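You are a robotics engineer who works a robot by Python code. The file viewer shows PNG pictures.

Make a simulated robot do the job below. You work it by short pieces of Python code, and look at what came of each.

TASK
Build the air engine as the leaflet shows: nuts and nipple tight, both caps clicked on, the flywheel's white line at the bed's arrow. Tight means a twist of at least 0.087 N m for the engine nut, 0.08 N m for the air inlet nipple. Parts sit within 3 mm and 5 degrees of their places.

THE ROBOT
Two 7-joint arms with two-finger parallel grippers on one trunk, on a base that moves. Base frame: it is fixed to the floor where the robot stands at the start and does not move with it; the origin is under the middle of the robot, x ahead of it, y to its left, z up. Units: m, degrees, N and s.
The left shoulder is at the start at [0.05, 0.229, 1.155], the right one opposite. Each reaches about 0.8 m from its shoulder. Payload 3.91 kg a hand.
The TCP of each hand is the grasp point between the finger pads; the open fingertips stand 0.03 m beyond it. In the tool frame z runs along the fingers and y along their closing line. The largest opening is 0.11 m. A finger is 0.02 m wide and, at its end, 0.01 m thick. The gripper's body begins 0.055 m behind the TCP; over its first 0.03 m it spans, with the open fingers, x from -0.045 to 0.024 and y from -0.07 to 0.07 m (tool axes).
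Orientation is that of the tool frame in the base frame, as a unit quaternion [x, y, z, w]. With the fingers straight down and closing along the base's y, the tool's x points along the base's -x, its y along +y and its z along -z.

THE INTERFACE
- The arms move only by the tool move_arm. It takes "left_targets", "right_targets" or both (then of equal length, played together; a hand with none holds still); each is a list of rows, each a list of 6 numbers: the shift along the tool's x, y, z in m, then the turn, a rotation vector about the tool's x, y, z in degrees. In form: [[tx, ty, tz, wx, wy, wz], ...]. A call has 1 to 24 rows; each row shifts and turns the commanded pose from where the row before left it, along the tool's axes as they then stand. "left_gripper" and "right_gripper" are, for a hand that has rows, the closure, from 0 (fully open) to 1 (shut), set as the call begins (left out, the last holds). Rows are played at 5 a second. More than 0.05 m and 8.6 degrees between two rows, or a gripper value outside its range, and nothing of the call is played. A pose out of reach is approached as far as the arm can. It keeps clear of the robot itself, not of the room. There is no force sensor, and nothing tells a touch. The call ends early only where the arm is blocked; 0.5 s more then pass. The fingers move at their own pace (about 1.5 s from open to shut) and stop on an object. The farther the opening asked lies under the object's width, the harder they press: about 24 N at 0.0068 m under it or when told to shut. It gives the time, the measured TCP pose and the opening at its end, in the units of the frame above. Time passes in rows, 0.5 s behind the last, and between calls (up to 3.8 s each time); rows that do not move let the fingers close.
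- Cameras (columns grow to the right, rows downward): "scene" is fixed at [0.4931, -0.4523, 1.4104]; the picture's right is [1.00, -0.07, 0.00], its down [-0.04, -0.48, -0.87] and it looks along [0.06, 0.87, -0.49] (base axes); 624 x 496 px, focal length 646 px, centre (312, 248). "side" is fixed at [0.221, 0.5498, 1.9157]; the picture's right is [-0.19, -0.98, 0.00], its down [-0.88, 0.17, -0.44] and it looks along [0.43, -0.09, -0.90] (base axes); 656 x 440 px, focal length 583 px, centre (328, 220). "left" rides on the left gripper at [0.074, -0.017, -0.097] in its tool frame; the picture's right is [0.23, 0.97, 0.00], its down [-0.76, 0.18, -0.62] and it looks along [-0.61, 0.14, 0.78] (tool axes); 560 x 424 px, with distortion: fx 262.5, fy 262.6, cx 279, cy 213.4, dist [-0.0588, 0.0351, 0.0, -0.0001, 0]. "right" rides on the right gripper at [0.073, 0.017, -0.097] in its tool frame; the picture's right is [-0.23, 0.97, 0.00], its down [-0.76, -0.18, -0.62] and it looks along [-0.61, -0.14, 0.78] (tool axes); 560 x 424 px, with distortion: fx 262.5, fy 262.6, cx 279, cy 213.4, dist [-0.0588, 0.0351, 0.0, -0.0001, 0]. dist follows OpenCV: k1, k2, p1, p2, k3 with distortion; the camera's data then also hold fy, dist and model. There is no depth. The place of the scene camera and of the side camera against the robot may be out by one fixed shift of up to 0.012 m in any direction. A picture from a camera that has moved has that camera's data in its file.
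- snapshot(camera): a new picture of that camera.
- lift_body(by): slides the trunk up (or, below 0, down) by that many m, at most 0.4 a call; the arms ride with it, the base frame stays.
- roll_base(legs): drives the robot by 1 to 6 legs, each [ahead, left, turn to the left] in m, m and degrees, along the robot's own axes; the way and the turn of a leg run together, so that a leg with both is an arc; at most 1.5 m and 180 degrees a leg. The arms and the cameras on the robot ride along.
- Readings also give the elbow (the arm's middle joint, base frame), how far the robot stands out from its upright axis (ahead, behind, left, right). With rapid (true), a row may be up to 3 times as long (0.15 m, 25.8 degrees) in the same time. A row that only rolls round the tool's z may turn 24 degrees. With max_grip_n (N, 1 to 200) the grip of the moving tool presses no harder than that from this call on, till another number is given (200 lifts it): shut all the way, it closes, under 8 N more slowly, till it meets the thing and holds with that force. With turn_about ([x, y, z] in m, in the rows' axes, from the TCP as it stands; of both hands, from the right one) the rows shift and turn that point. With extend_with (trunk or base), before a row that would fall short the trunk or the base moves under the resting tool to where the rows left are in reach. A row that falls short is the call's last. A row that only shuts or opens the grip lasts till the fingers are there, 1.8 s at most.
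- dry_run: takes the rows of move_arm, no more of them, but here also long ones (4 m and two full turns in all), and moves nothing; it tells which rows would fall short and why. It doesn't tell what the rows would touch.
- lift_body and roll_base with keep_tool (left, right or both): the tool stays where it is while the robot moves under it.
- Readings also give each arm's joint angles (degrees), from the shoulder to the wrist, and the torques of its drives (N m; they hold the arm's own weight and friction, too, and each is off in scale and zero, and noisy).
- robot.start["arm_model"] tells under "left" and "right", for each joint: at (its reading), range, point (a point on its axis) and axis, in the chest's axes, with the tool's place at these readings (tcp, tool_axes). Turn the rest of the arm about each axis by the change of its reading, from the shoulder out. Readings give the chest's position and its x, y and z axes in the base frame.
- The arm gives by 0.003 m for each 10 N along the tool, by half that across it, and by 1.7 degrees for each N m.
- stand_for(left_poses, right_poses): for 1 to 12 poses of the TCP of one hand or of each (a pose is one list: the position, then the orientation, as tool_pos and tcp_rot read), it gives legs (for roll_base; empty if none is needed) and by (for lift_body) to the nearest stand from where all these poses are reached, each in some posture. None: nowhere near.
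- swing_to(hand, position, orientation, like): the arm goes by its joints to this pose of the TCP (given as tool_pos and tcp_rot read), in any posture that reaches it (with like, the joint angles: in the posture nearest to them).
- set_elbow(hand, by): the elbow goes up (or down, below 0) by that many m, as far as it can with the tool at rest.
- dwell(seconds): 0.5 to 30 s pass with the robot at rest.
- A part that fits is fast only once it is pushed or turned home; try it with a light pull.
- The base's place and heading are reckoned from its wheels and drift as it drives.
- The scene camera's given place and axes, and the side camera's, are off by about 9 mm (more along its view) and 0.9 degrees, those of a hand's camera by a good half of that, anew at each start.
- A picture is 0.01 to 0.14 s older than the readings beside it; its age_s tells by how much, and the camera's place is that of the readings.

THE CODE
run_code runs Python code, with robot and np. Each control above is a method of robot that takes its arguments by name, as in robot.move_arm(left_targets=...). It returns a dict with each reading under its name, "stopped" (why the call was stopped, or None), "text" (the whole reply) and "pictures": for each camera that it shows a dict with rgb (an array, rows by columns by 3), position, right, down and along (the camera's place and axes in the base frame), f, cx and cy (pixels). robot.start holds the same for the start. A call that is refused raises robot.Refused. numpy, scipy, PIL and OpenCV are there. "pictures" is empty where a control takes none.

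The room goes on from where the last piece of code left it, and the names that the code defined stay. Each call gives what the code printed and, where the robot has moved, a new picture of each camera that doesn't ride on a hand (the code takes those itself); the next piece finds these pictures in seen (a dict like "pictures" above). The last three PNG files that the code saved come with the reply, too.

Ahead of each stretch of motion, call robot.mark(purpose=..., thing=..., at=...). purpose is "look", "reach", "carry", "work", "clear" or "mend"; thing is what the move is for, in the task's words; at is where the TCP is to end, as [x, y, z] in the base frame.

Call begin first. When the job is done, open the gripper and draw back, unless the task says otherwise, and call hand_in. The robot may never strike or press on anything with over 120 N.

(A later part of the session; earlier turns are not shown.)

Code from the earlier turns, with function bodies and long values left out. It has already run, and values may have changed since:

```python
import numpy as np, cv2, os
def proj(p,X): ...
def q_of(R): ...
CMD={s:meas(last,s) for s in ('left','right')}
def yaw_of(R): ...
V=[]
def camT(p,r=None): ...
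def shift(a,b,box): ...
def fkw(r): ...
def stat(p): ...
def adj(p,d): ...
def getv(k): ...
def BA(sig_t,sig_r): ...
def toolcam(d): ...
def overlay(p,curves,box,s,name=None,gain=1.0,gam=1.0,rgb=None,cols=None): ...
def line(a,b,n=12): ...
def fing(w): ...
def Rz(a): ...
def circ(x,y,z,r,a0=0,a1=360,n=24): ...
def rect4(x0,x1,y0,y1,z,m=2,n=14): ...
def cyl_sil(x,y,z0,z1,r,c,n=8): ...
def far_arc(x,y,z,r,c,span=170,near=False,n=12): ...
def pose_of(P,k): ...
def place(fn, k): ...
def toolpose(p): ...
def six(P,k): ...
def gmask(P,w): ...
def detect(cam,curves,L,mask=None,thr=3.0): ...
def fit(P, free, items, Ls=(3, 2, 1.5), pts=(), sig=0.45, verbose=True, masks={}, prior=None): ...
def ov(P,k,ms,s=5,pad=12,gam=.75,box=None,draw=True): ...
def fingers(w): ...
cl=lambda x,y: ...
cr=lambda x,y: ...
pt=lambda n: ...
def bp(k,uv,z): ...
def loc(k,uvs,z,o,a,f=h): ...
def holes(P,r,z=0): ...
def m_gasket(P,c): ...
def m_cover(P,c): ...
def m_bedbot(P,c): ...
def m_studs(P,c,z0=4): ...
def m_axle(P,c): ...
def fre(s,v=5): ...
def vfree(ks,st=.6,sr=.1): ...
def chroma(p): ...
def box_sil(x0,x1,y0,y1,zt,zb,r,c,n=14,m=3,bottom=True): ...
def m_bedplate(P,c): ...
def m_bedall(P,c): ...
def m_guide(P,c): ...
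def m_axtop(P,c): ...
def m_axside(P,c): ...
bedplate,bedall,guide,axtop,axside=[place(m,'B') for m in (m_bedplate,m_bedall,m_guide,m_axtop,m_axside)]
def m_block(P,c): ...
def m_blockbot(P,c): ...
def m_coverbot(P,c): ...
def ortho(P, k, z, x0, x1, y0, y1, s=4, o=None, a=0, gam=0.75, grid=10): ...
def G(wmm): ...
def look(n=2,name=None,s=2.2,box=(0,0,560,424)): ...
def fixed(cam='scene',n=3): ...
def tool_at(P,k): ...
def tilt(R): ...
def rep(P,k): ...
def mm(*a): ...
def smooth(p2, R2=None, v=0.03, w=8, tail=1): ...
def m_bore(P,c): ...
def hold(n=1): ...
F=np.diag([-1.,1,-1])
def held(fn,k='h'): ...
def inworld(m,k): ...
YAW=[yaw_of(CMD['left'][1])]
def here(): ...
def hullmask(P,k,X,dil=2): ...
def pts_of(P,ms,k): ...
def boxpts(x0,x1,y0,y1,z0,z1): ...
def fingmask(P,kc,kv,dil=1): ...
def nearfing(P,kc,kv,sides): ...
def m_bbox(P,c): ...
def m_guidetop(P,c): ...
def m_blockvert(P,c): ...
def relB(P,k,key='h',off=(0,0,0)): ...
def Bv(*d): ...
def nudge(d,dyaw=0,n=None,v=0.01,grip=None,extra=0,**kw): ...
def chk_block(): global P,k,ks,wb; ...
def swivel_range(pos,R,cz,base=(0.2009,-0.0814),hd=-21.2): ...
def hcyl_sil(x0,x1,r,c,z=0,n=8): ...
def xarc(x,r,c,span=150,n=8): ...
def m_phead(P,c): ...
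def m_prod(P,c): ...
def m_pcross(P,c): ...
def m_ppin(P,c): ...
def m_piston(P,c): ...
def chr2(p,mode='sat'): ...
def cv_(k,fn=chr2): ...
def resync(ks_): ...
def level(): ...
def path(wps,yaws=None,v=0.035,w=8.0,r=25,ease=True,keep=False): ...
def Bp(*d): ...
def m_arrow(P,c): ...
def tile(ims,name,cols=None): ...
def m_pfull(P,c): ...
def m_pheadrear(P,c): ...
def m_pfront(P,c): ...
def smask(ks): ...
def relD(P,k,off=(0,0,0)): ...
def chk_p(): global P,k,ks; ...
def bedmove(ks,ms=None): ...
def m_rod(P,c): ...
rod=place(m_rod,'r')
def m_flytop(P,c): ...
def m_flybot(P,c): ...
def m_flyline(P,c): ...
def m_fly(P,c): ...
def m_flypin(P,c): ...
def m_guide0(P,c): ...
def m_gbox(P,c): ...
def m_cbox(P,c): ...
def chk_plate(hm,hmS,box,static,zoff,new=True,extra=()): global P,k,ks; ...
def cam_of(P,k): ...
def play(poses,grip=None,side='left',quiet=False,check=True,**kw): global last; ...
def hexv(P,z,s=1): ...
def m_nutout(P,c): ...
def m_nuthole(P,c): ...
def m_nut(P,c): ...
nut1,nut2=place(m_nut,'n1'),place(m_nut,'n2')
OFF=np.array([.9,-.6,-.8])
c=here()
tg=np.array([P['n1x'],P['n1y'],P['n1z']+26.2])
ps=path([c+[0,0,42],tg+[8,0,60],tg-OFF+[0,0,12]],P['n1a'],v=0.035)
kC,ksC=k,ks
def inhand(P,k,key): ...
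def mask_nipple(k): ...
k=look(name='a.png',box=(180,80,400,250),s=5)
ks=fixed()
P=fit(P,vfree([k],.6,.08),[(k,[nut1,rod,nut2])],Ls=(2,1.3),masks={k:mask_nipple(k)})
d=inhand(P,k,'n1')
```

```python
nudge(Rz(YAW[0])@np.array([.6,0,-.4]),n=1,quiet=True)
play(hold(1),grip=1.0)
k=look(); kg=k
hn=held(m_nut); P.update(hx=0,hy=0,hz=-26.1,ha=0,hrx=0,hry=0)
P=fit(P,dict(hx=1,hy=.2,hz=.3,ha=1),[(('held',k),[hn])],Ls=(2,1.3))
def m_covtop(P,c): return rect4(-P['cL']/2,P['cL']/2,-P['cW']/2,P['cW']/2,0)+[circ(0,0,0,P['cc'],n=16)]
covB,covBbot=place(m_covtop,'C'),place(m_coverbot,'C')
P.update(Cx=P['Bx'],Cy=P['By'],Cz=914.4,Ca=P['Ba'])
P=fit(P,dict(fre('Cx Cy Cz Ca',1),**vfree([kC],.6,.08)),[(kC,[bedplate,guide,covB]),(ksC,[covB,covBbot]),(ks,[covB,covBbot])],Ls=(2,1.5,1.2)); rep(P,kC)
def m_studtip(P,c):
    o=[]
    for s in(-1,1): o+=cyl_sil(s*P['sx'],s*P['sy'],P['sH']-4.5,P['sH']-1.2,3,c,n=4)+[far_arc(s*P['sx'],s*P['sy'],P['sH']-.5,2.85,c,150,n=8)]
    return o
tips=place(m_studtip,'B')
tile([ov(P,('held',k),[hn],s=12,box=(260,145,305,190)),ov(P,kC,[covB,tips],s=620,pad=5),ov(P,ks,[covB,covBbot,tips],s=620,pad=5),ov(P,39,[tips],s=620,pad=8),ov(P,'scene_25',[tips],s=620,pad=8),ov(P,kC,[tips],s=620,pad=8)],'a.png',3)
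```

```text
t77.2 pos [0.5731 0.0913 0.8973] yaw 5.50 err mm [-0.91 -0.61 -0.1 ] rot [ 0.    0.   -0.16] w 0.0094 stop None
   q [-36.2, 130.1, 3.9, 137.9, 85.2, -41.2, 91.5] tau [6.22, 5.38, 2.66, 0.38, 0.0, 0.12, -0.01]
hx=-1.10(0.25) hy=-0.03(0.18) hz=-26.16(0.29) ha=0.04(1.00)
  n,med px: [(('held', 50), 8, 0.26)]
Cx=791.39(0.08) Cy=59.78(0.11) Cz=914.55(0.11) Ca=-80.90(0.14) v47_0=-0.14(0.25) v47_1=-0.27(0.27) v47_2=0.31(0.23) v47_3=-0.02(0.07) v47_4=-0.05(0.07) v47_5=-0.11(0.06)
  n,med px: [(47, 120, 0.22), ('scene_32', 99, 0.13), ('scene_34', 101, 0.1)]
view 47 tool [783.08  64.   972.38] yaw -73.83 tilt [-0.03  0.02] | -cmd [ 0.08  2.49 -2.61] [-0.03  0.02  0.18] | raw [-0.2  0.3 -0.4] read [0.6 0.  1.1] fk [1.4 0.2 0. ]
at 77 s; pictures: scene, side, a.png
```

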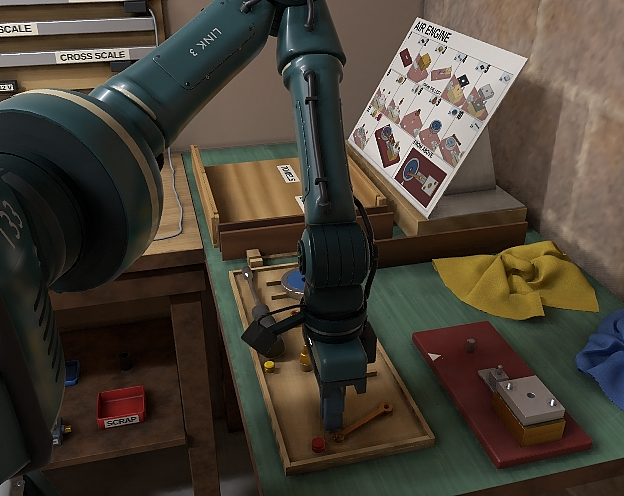

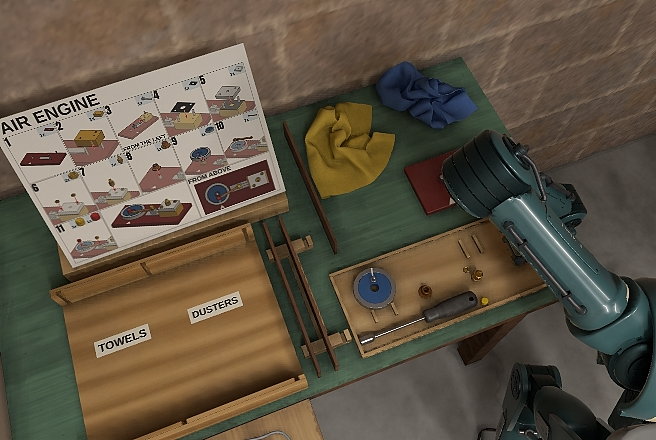

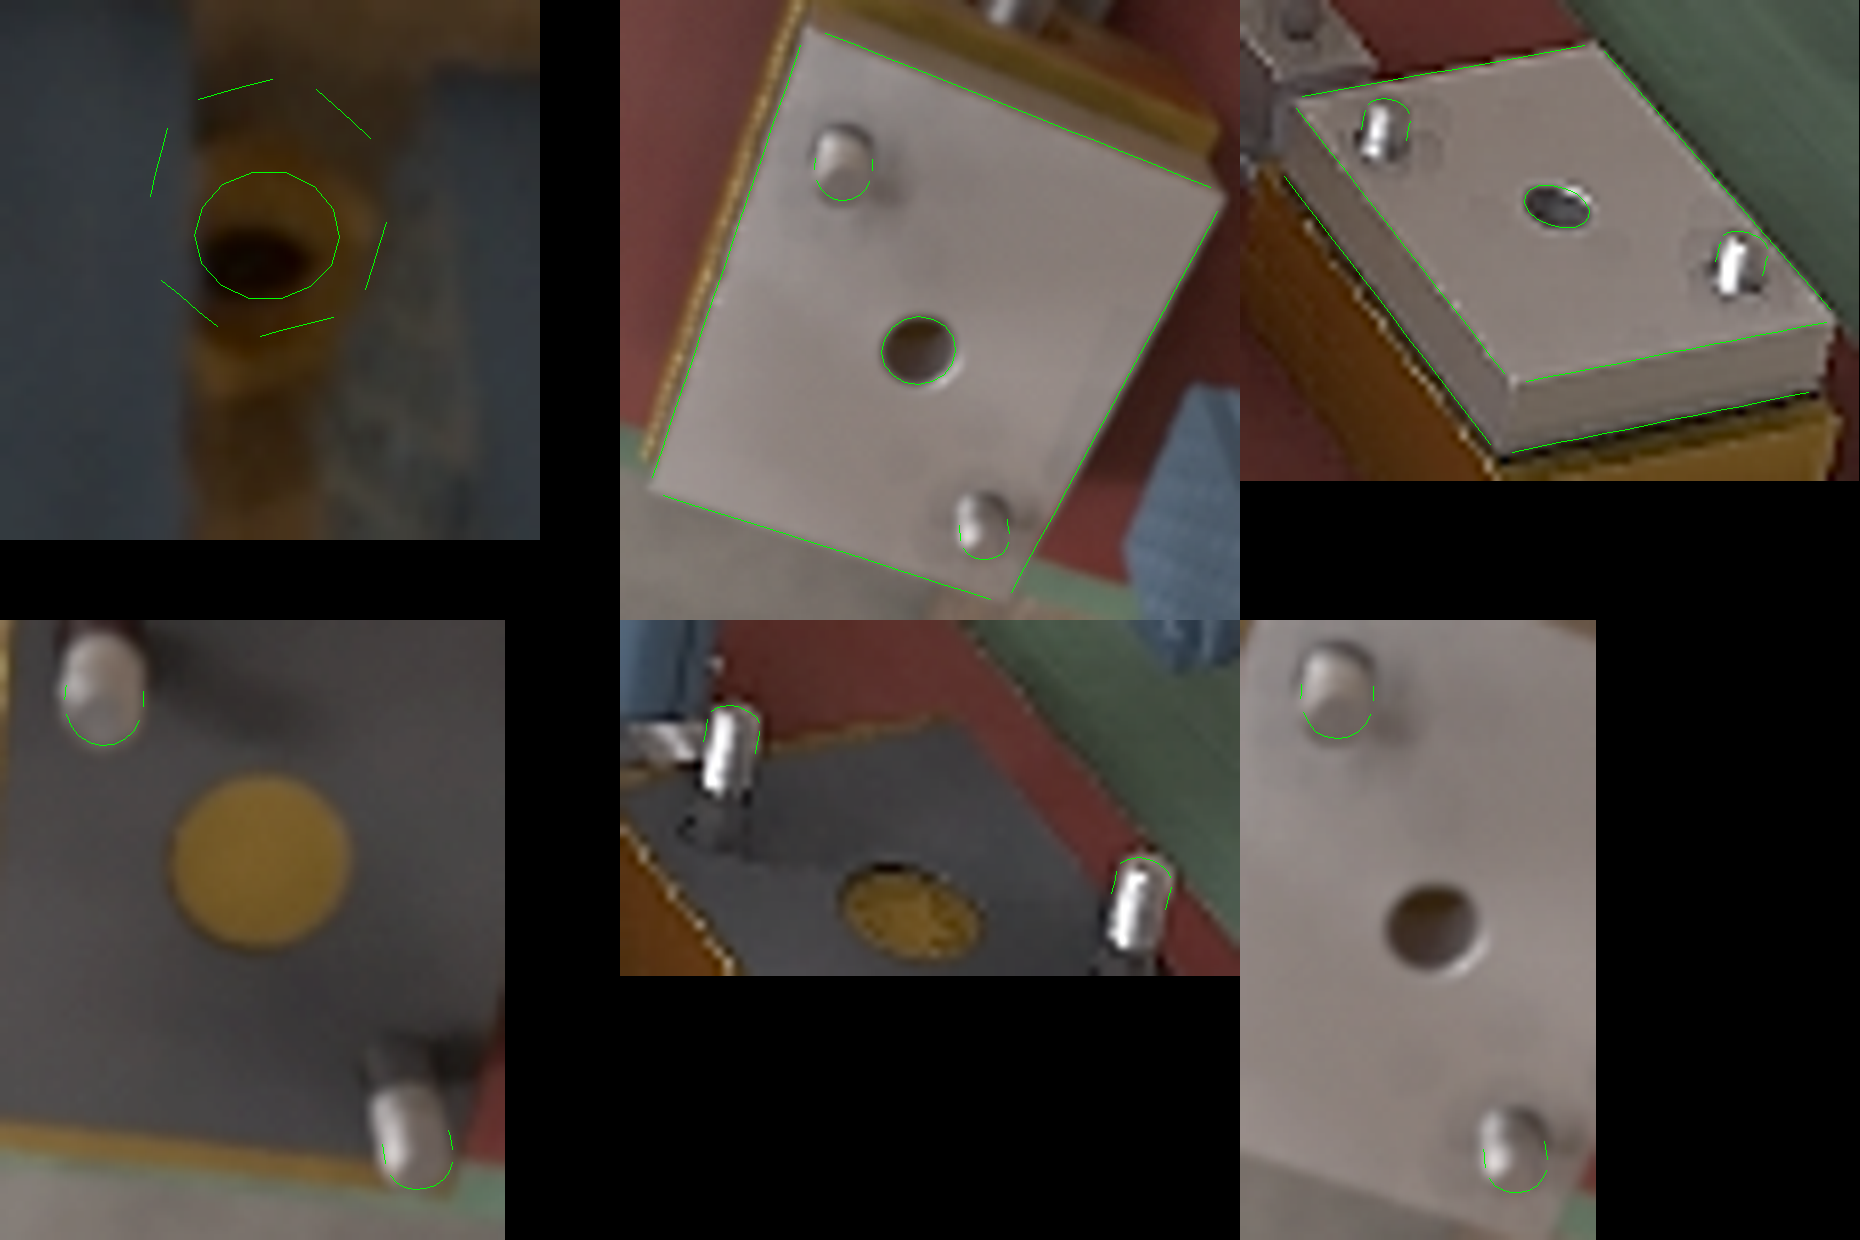

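```python
def enh(k,box=(262,150,300,185),top=200):
    q=dict(V[k]); f=q['rgb'].astype(np.float32); x0,y0,x1,y1=box
    g=top/np.percentile(f[y0:y1,x0:x1].max(2),98); q['rgb']=np.clip(f*g,0,255); q['alias']=V[k].get('alias',k); V.append(q); return len(V)-1
def fit_held_nut(k,show_=True,**pri):
    global P
    e=enh(k); m=np.zeros((424,560),np.uint8); tc=toolcam(six(P,'m')); w=V[k]['w']/2
    cv2.fillConvexPoly(m,cv2.convexHull(np.int32(np.round(proj(tc,boxpts(-.01,.01,-w-.012,-w,-.03,.03))))),1); m=cv2.dilate(m,np.ones((3,3),np.uint8))
    P=fit(P,dict(dict(hx=1,hy=.2,hz=.2,ha=1),**pri),[(('f',e),[hn])],Ls=(2,1.3),masks={('f',e):m}); return e
P.update(hx=.5,hy=0,hz=-26.3,ha=0)
e=fit_held_nut(kg)
i1=ov(P,('f',e),[hn],s=14,box=(260,145,305,190),gam=1)
def stud(s): return np.array([P['Bx'],P['By'],P['Bz']+P['sH']])+Bv(s*18,s*16,0)
S=stud(-1); print(S)
Y0=112
robot.mark(purpose='carry',thing='engine nut onto the stud',at=list((S+[0,0,31])*1e-3))
c=here(); tg=S+[0,0,5-P['hz']+4]-Rz(Y0)@np.array([P['hx'],0,0])-OFF
play(path([c+[3,0,60],tg+[0,0,25],tg],Y0,v=0.03))
k=look(name='b.png'); ks=fixed()
e=fit_held_nut(k)
tile([i1,ov(P,('f',e),[hn],s=14,box=(260,145,305,190),gam=1)],'a.png')
```

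```text
hx=1.77(0.13) hy=-0.15(0.10) hz=-26.28(0.20) ha=0.12(0.97)
  n,med px: [(('f', 51), 24, 0.21)]
[772.8214  74.9743 920.1127]
t81.0 pos [0.7738 0.0742 0.9554] yaw 111.86 err mm [ 1.21  0.27 -0.79] rot [-0.1   0.06 -0.14] w 0.0094 stop None
   q [-48.2, 138.4, 20.4, 93.7, 124.5, -54.9, 154.7] tau [12.3, 4.32, 3.85, -2.42, -0.07, 0.09, -0.02]
hx=1.82(0.14) hy=0.05(0.12) hz=-26.23(0.20) ha=0.06(0.98)
  n,med px: [(('f', 53), 24, 0.31)]
at 81 s; pictures: scene, side, b.png, a.png
```

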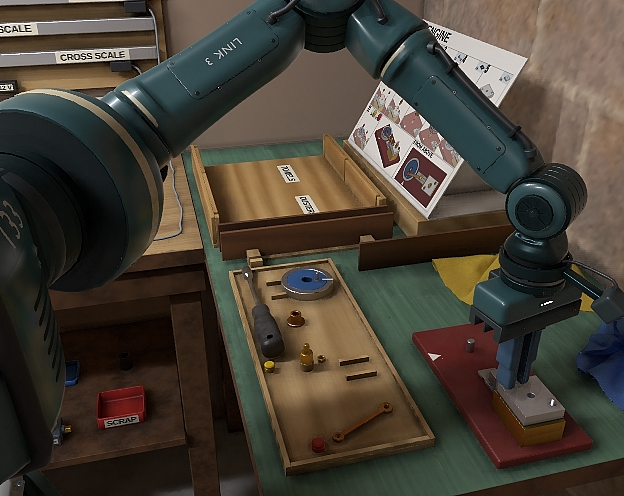

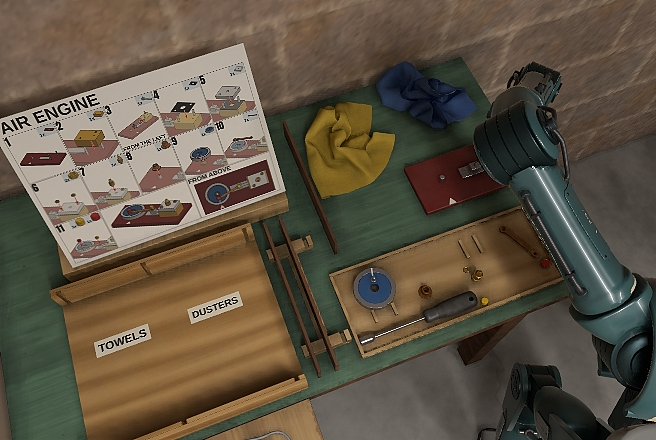

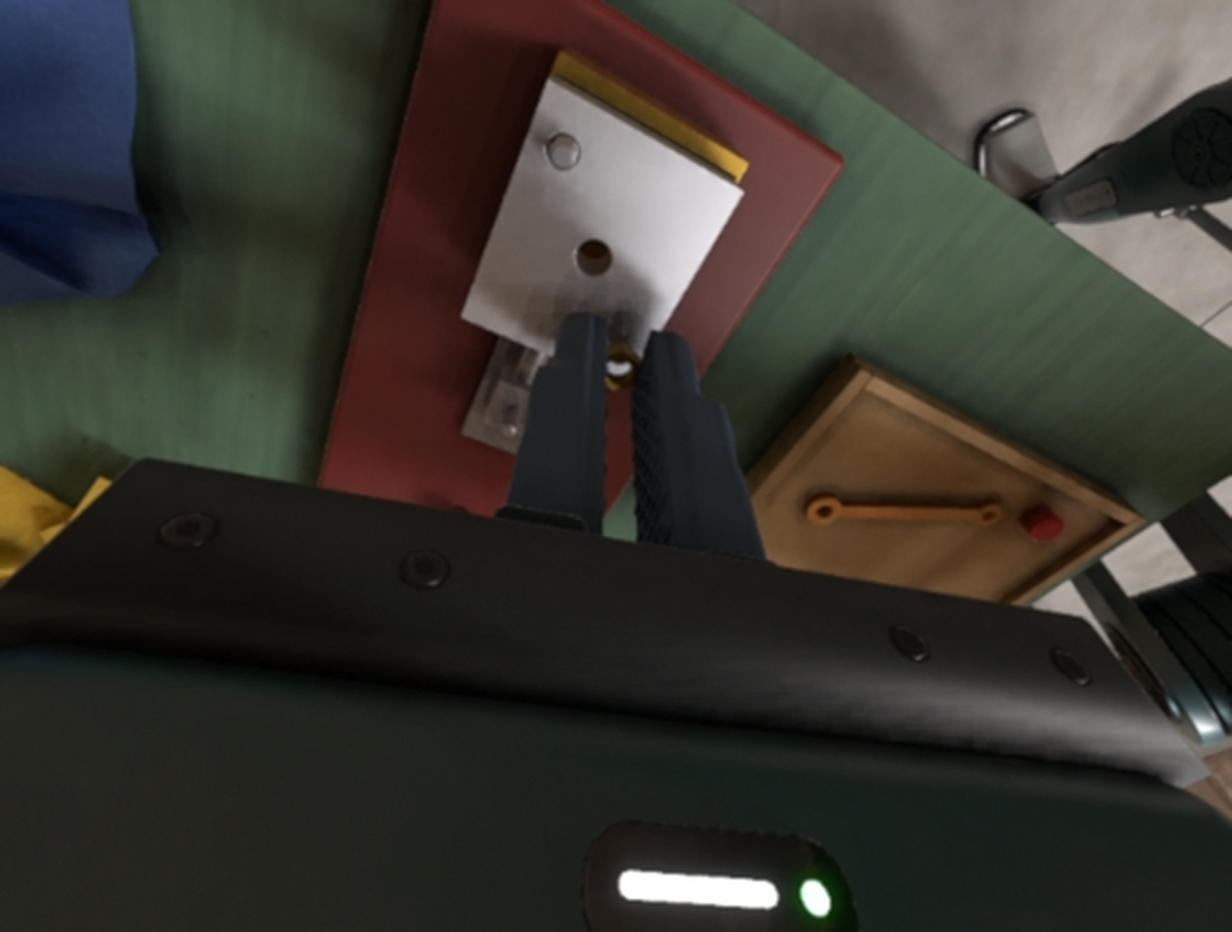

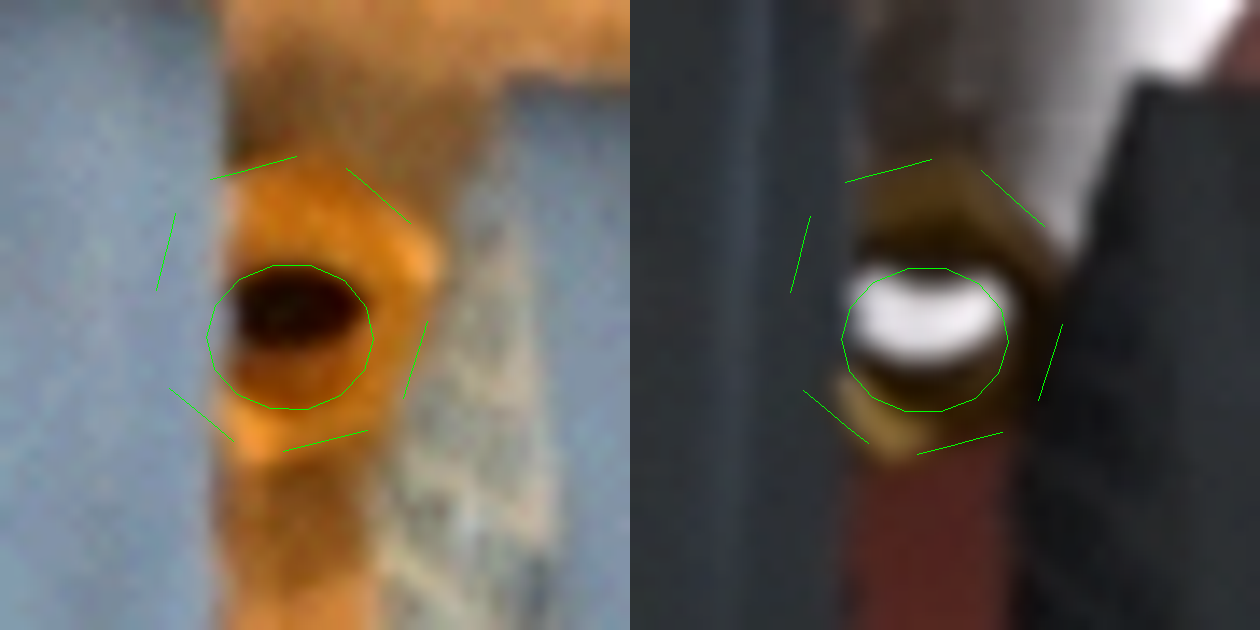

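```python
e1=enh(49,(180,80,400,250)); e2=enh(kg,(180,80,400,250))
def m_cap(P,c): return [circ(0,0,0,P['kr'],n=20)]
P.update(kr=6.6,redx=554,redy=51,redz=876,reda=0); red=place(m_cap,'red')
P=fit(P,fre('redx redy redz kr',2),[(e1,[red]),(enh(48,(180,80,400,250)),[red]),(5,[red]),('scene',[red]),('side',[red])],Ls=(3,2,1.3))
for kk,ee in((49,e1),(kg,e2)):
    Q=fit(P,vfree([kk],.6,.08),[(ee,[rod,nut2,red])],Ls=(2,1.3),masks={ee:mask_nipple(kk)}); rep(Q,kk); inhand(Q,kk,'n1')
stat3=[bedplate,covB]
P=fit(P,vfree([k],.6,.08),[(k,stat3)],Ls=(3,2,1.3)); rep(P,k)
tile([ov(Q,e1,[rod,red,nut1],s=5,box=(180,80,340,230),gam=1),ov(Q,e2,[rod,red,nut1],s=5,box=(180,80,340,230),gam=1)],'a.png')
ov(P,k,stat3+[tips,inworld(hn,k)],s=5,box=(140,0,400,240)).save('b.png')
```

```text
redx=554.65(0.07) redy=51.10(0.06) redz=875.88(0.15) kr=7.08(0.04)
  n,med px: [(54, 21, 0.1), (56, 21, 0.19), (5, 21, 0.41), ('scene', 21, 0.09), ('side', 21, 0.23)]
v49_0=-0.05(0.21) v49_1=0.44(0.20) v49_2=-0.23(0.17) v49_3=-0.02(0.07) v49_4=0.00(0.07) v49_5=-0.01(0.05)
  n,med px: [(54, 61, 0.23)]
view 49 tool [573.18  91.61 897.9 ] yaw 5.54 tilt [0.01 0.06] | -cmd [-0.23 -0.24  0.1 ] [ 0.01  0.06 -0.12] | raw [-0.5  0.2 -0.5] read [ 0.  -0.3 -0.5] fk [-0.2  1.4  0.5]
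n1 in hand [  0.61   0.05 -26.58] angle 0.1
v50_0=-0.25(0.21) v50_1=0.53(0.20) v50_2=-0.24(0.17) v50_3=-0.02(0.07) v50_4=0.01(0.07) v50_5=-0.02(0.05)
  n,med px: [(55, 71, 0.3)]
view 50 tool [573.22  91.42 897.84] yaw 5.55 tilt [0.06 0.01] | -cmd [-0.79 -0.5   0.43] [ 0.06  0.01 -0.11] | raw [-0.6  0.4 -0.6] read [-0.1 -0.1 -0.5] fk [-0.3  1.3  0.6]
n1 in hand [  0.56   0.22 -26.51] angle 0.1
v52_0=0.04(0.16) v52_1=-0.26(0.20) v52_2=-0.18(0.17) v52_3=-0.09(0.07) v52_4=0.00(0.05) v52_5=-0.01(0.06)
  n,med px: [(52, 94, 0.21)]
view 52 tool [773.88  73.42 955.32] yaw 111.86 tilt [0.02 0.24] | -cmd [ 1.3  -0.51 -0.87] [ 0.02  0.24 -0.14] | raw [-0.  -0.5 -0.3] read [-0.1  0.8  0.1] fk [-0.3  1.4 -0.1]
at 81 s; pictures: a.png, b.png
```

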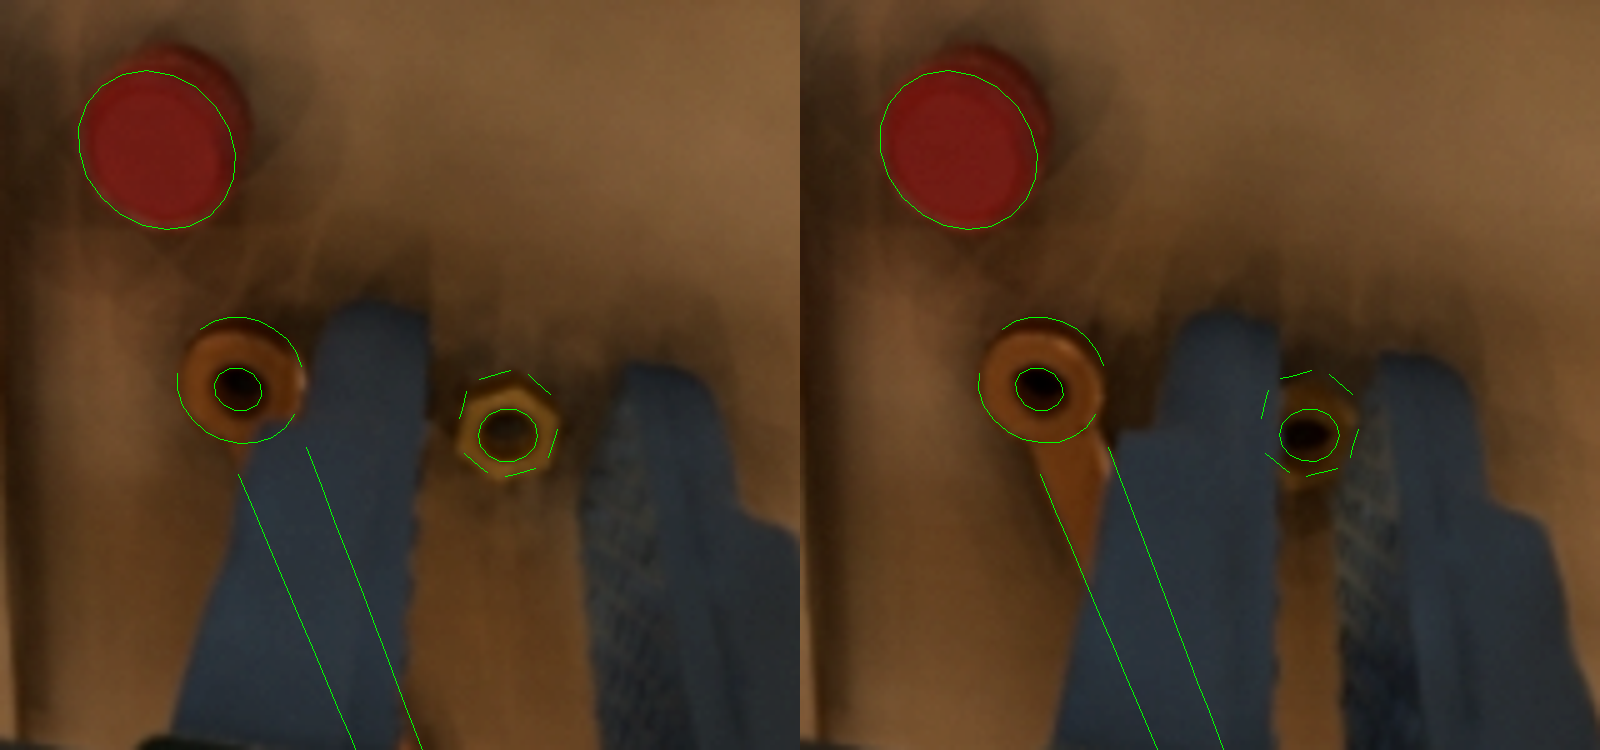

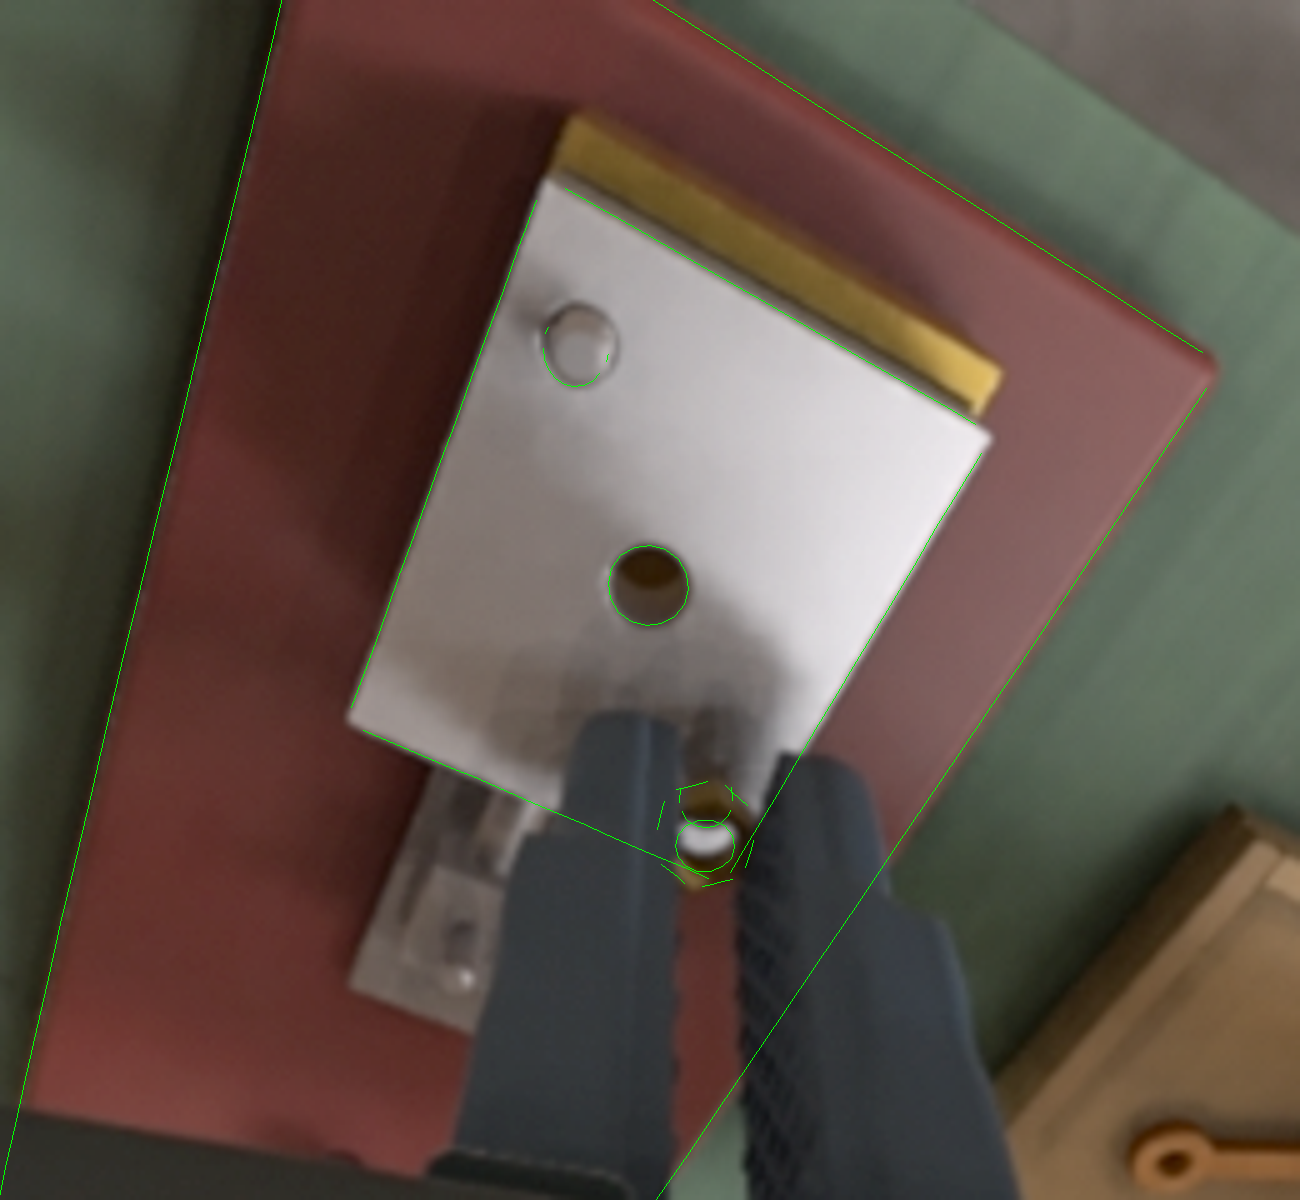

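```python
def held_w(P,k,off=(0,0,0)):
    t,R=tool_at(P,k); th,Rh=pose_of(P,'h'); return t+R@F@(th+Rh@np.array(off,float))
X=held_w(P,k,(0,0,-5)); print('nut bottom - stud tip',X-S)
def about(d,dyaw,hoff):
    # new TCP so that the held point (hand frame) moves by d while the hand turns by dyaw
    h3=np.array([hoff[0],hoff[1],0]); return here()+Rz(YAW[0])@h3+d-Rz(YAW[0]+dyaw)@h3
d=S+[0,0,2.0]-X
play(path([about(d,65-YAW[0],(P['hx'],P['hy']))],65,v=0.01))
k=look(); ks=fixed()
P=fit(P,vfree([k],.6,.08),[(k,stat3)],Ls=(3,2,1.3)); rep(P,k)
e=fit_held_nut(k); X=held_w(P,k,(0,0,-5)); print('nut bottom - stud tip',X-S)
wf=inworld(fingers(V[k]['w']),k)
tile([ov(P,k,stat3+[tips,inworld(hn,k)],s=9,box=(235,110,335,210)),ov(P,ks,[inworld(hn,k),tips,wf],s=20,box=(488,360,533,405))],'a.png')
ov(P,ks,[inworld(hn,k),tips,wf],s=20,box=(488,360,533,405),draw=False,gam=.6).save('b.png')
```

```text
nut bottom - stud tip [0.2122 0.126  3.9765]
t83.0 pos [0.7717 0.0739 0.9527] yaw 64.84 err mm [ 0.78  0.1  -1.52] rot [ 0.06 -0.1  -0.16] w 0.0094 stop None
   q [-50.9, 133.5, 27.1, 94.6, 117.4, -59.0, 111.7] tau [11.14, 4.08, 4.93, -2.28, 0.06, -0.03, -0.04]
v57_0=-0.08(0.20) v57_1=-0.72(0.20) v57_2=0.21(0.18) v57_3=0.02(0.07) v57_4=-0.02(0.06) v57_5=-0.01(0.06)
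  n,med px: [(57, 85, 0.26)]
view 57 tool [770.86  73.64 952.34] yaw 64.89 tilt [ 0.07 -0.09] | -cmd [-0.07 -0.16 -1.88] [ 0.07 -0.09 -0.11] | raw [-0.9  0.7  0.9] read [0.8 0.3 0.4] fk [-0.6  1.2  0.8]
hx=1.74(0.14) hy=0.16(0.10) hz=-26.23(0.20) ha=-0.09(0.98)
  n,med px: [(('f', 58), 21, 0.19)]
nut bottom - stud tip [-1.3247  0.3453  0.9963]
at 83 s; pictures: scene, side, a.png, b.png
```

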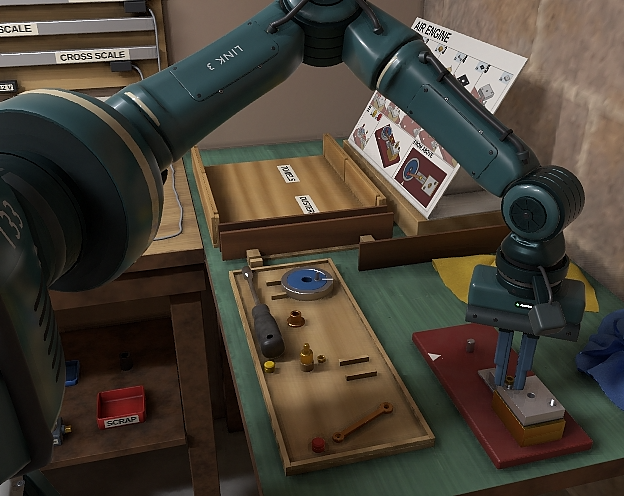

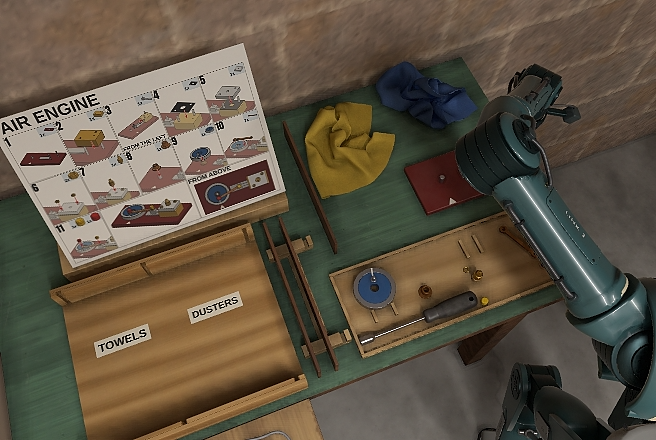

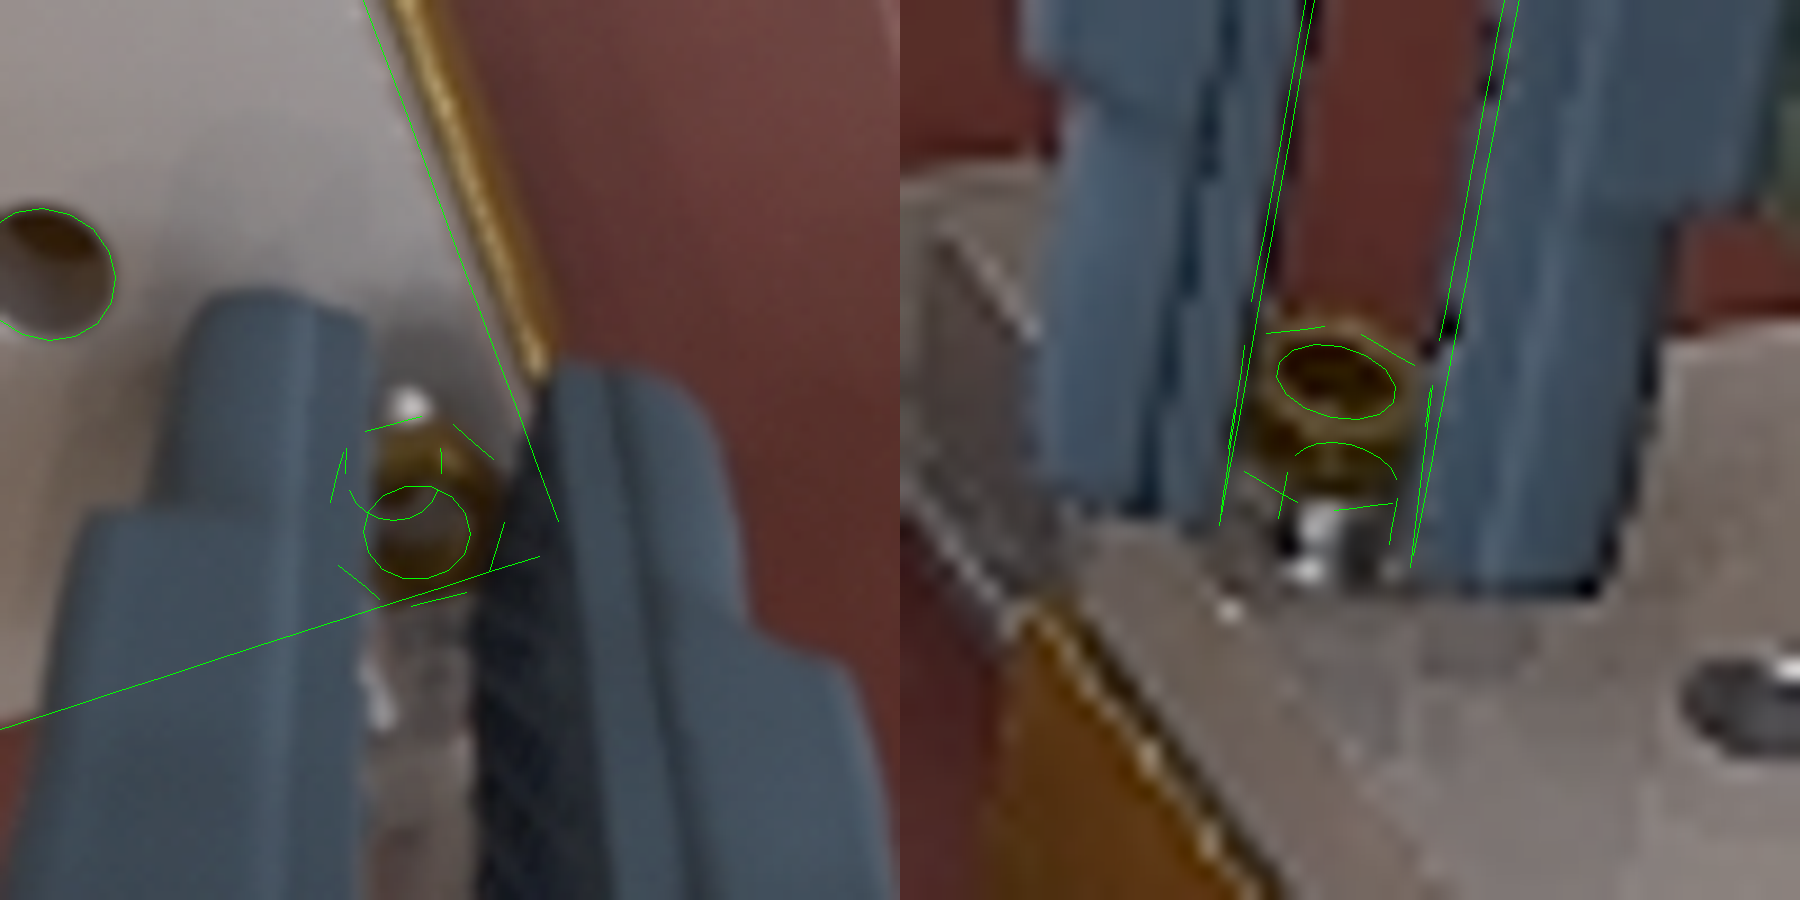

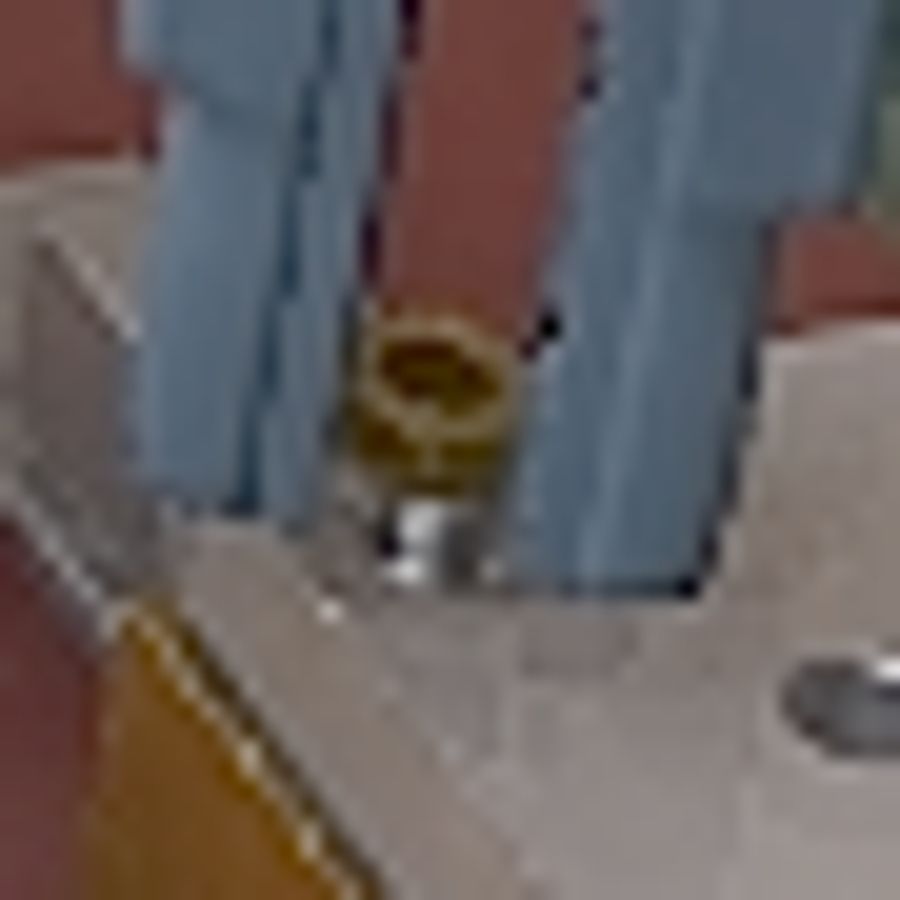

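```python
def chk_nut(box=None,pic=True):
    global P,k,ks,X
    k=look(); ks=fixed()
    P=fit(P,vfree([k],.6,.08),[(k,stat3)],Ls=(3,2,1.3),verbose=False); rep(P,k)
    e=fit_held_nut(k,hx=.3); X=held_w(P,k,(0,0,-5)); print('nut bottom - stud tip',np.round(X-S,2),'above cover',round(X[2]-P['Cz'],2))
    u,v=np.int32(proj(cam_of(P,ks),S*1e-3))
    if pic: tile([ov(P,k,stat3+[tips,inworld(hn,k)],s=9,box=(235,110,335,210),gam=.55),ov(P,ks,[inworld(hn,k),tips],s=20,box=(u-22,v-24,u+23,v+21))],'a.png')
c=here(); R0=CMD['left'][1]
play([((c+np.array(d))*1e-3,R0) for d in [(1.2,-.35,0),(1.3,-.35,-.5),(1.3,-.35,-1.5)]])
chk_nut()
```

```text
t83.7 pos [0.7715 0.0739 0.9527] yaw 64.93 err mm [-0.72  0.45 -0.02] rot [-0.06  0.1  -0.07] w 0.0094 stop None
   q [-51.2, 133.6, 27.2, 94.2, 117.5, -58.9, 111.6] tau [11.34, 5.07, 4.57, -2.4, -0.09, 0.14, 0.01]
view 59 tool [772.18  73.74 951.32] yaw 64.91 tilt [-0.02  0.06] | -cmd [-0.04  0.29 -1.4 ] [-0.02  0.06 -0.09] | raw [ 0.5 -0.4  0.6] read [-0.7  0.2  1.4] fk [-0.3  1.   1.1]
hx=1.76(0.13) hy=0.04(0.11) hz=-26.26(0.19) ha=-0.17(0.98)
  n,med px: [(('f', 60), 22, 0.37)]
nut bottom - stud tip [ 0.04  0.36 -0.06] above cover 5.51
at 84 s; pictures: scene, side, a.png
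```

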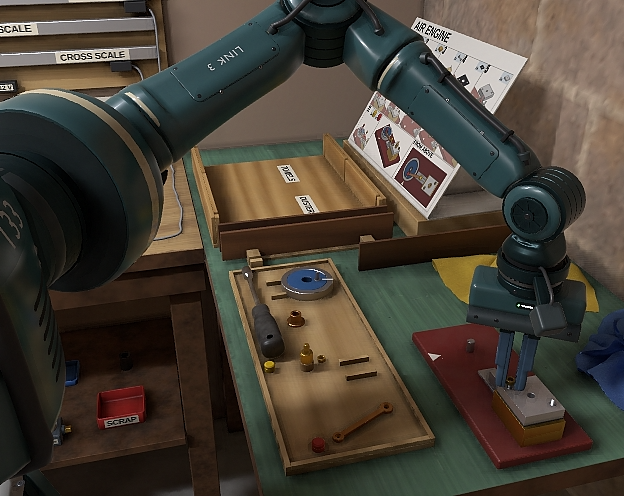

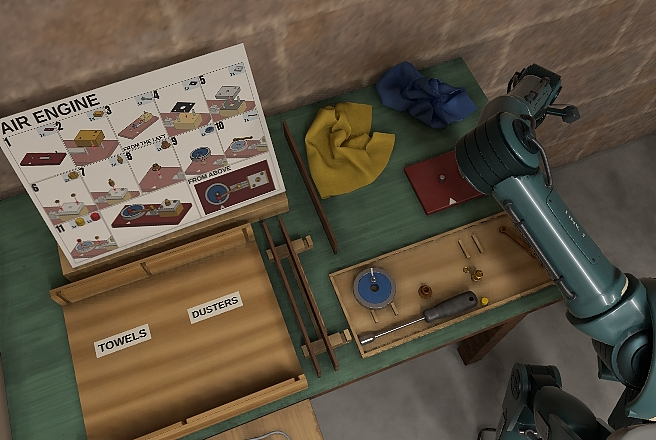

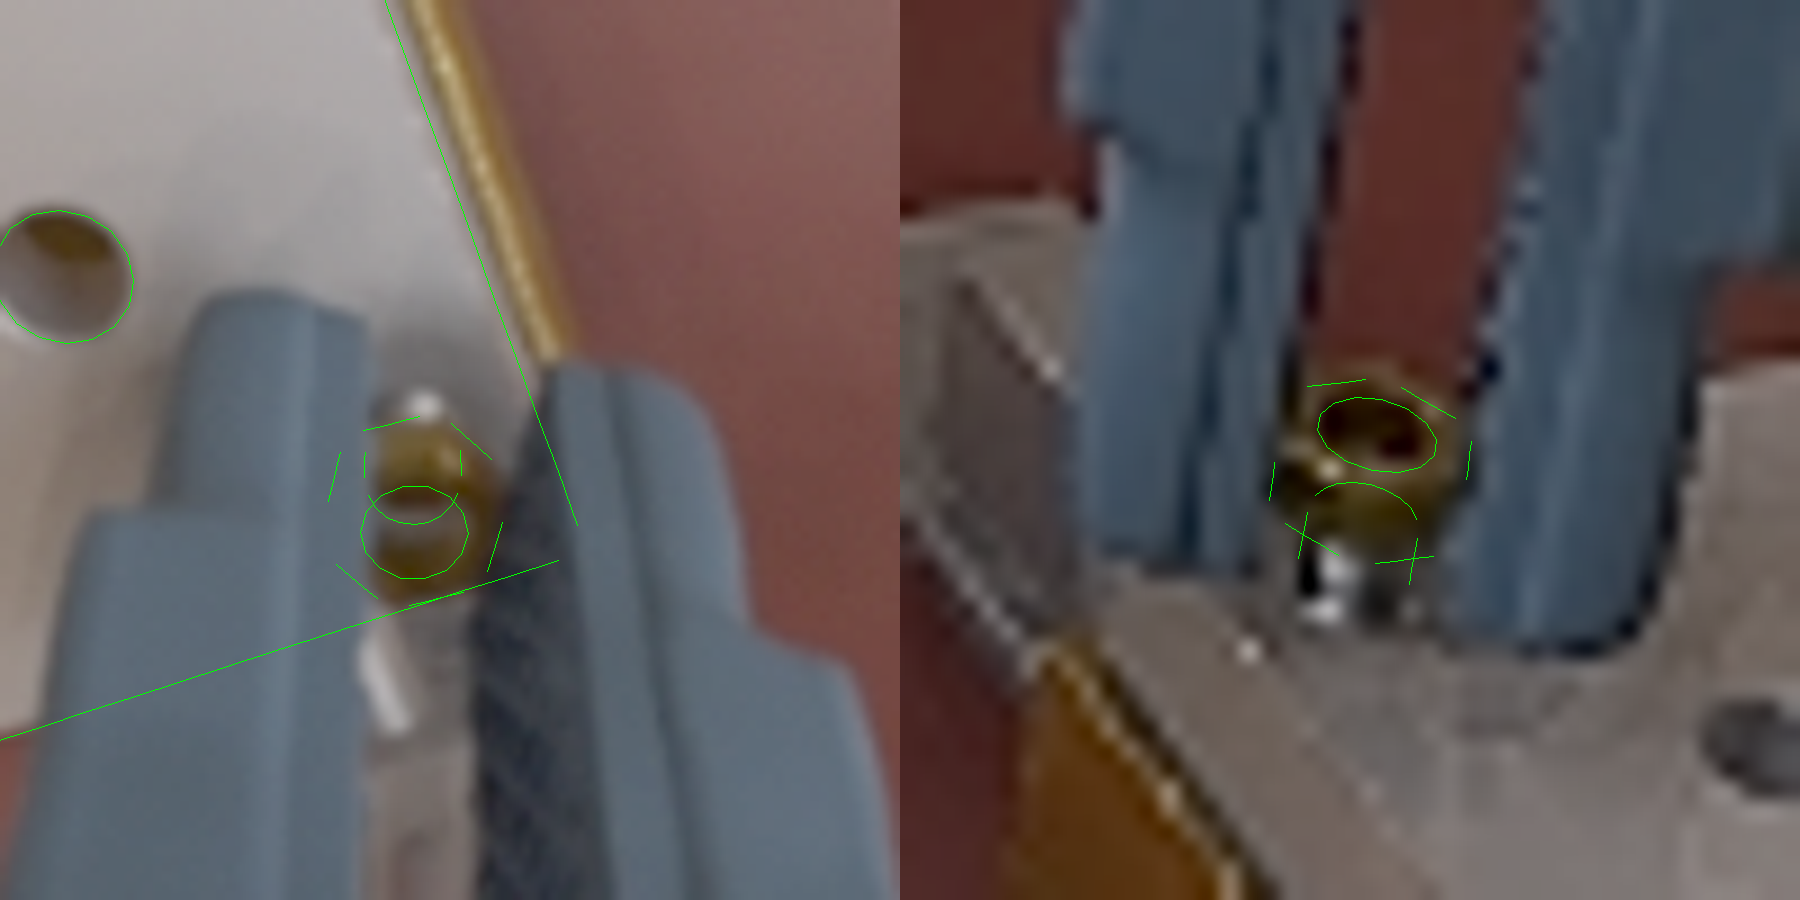

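```python
nudge([0,-.2,-2.8],n=2)
chk_nut()
```

```text
t84.3 pos [0.7721 0.0732 0.9504] yaw 65.00 err mm [-0.12 -0.05  0.48] rot [ 0.1   0.06 -0.  ] w 0.0094 stop None
   q [-51.6, 133.8, 27.2, 94.1, 117.4, -58.6, 111.8] tau [10.37, 5.18, 4.68, -1.95, 0.19, 0.32, -0.08]
view 61 tool [772.5   73.11 948.83] yaw 64.98 tilt [0.09 0.03] | -cmd [ 0.28 -0.14 -1.09] [ 0.09  0.03 -0.02] | raw [-0.9  0.5  0.2] read [-0.4  0.1  1.6] fk [-0.6  1.3  1.1]
hx=1.61(0.13) hy=-0.02(0.11) hz=-26.32(0.19) ha=-0.35(0.97)
  n,med px: [(('f', 62), 22, 0.39)]
nut bottom - stud tip [ 0.37 -0.36 -2.6 ] above cover 2.96
at 84 s; pictures: scene, side, a.png
```

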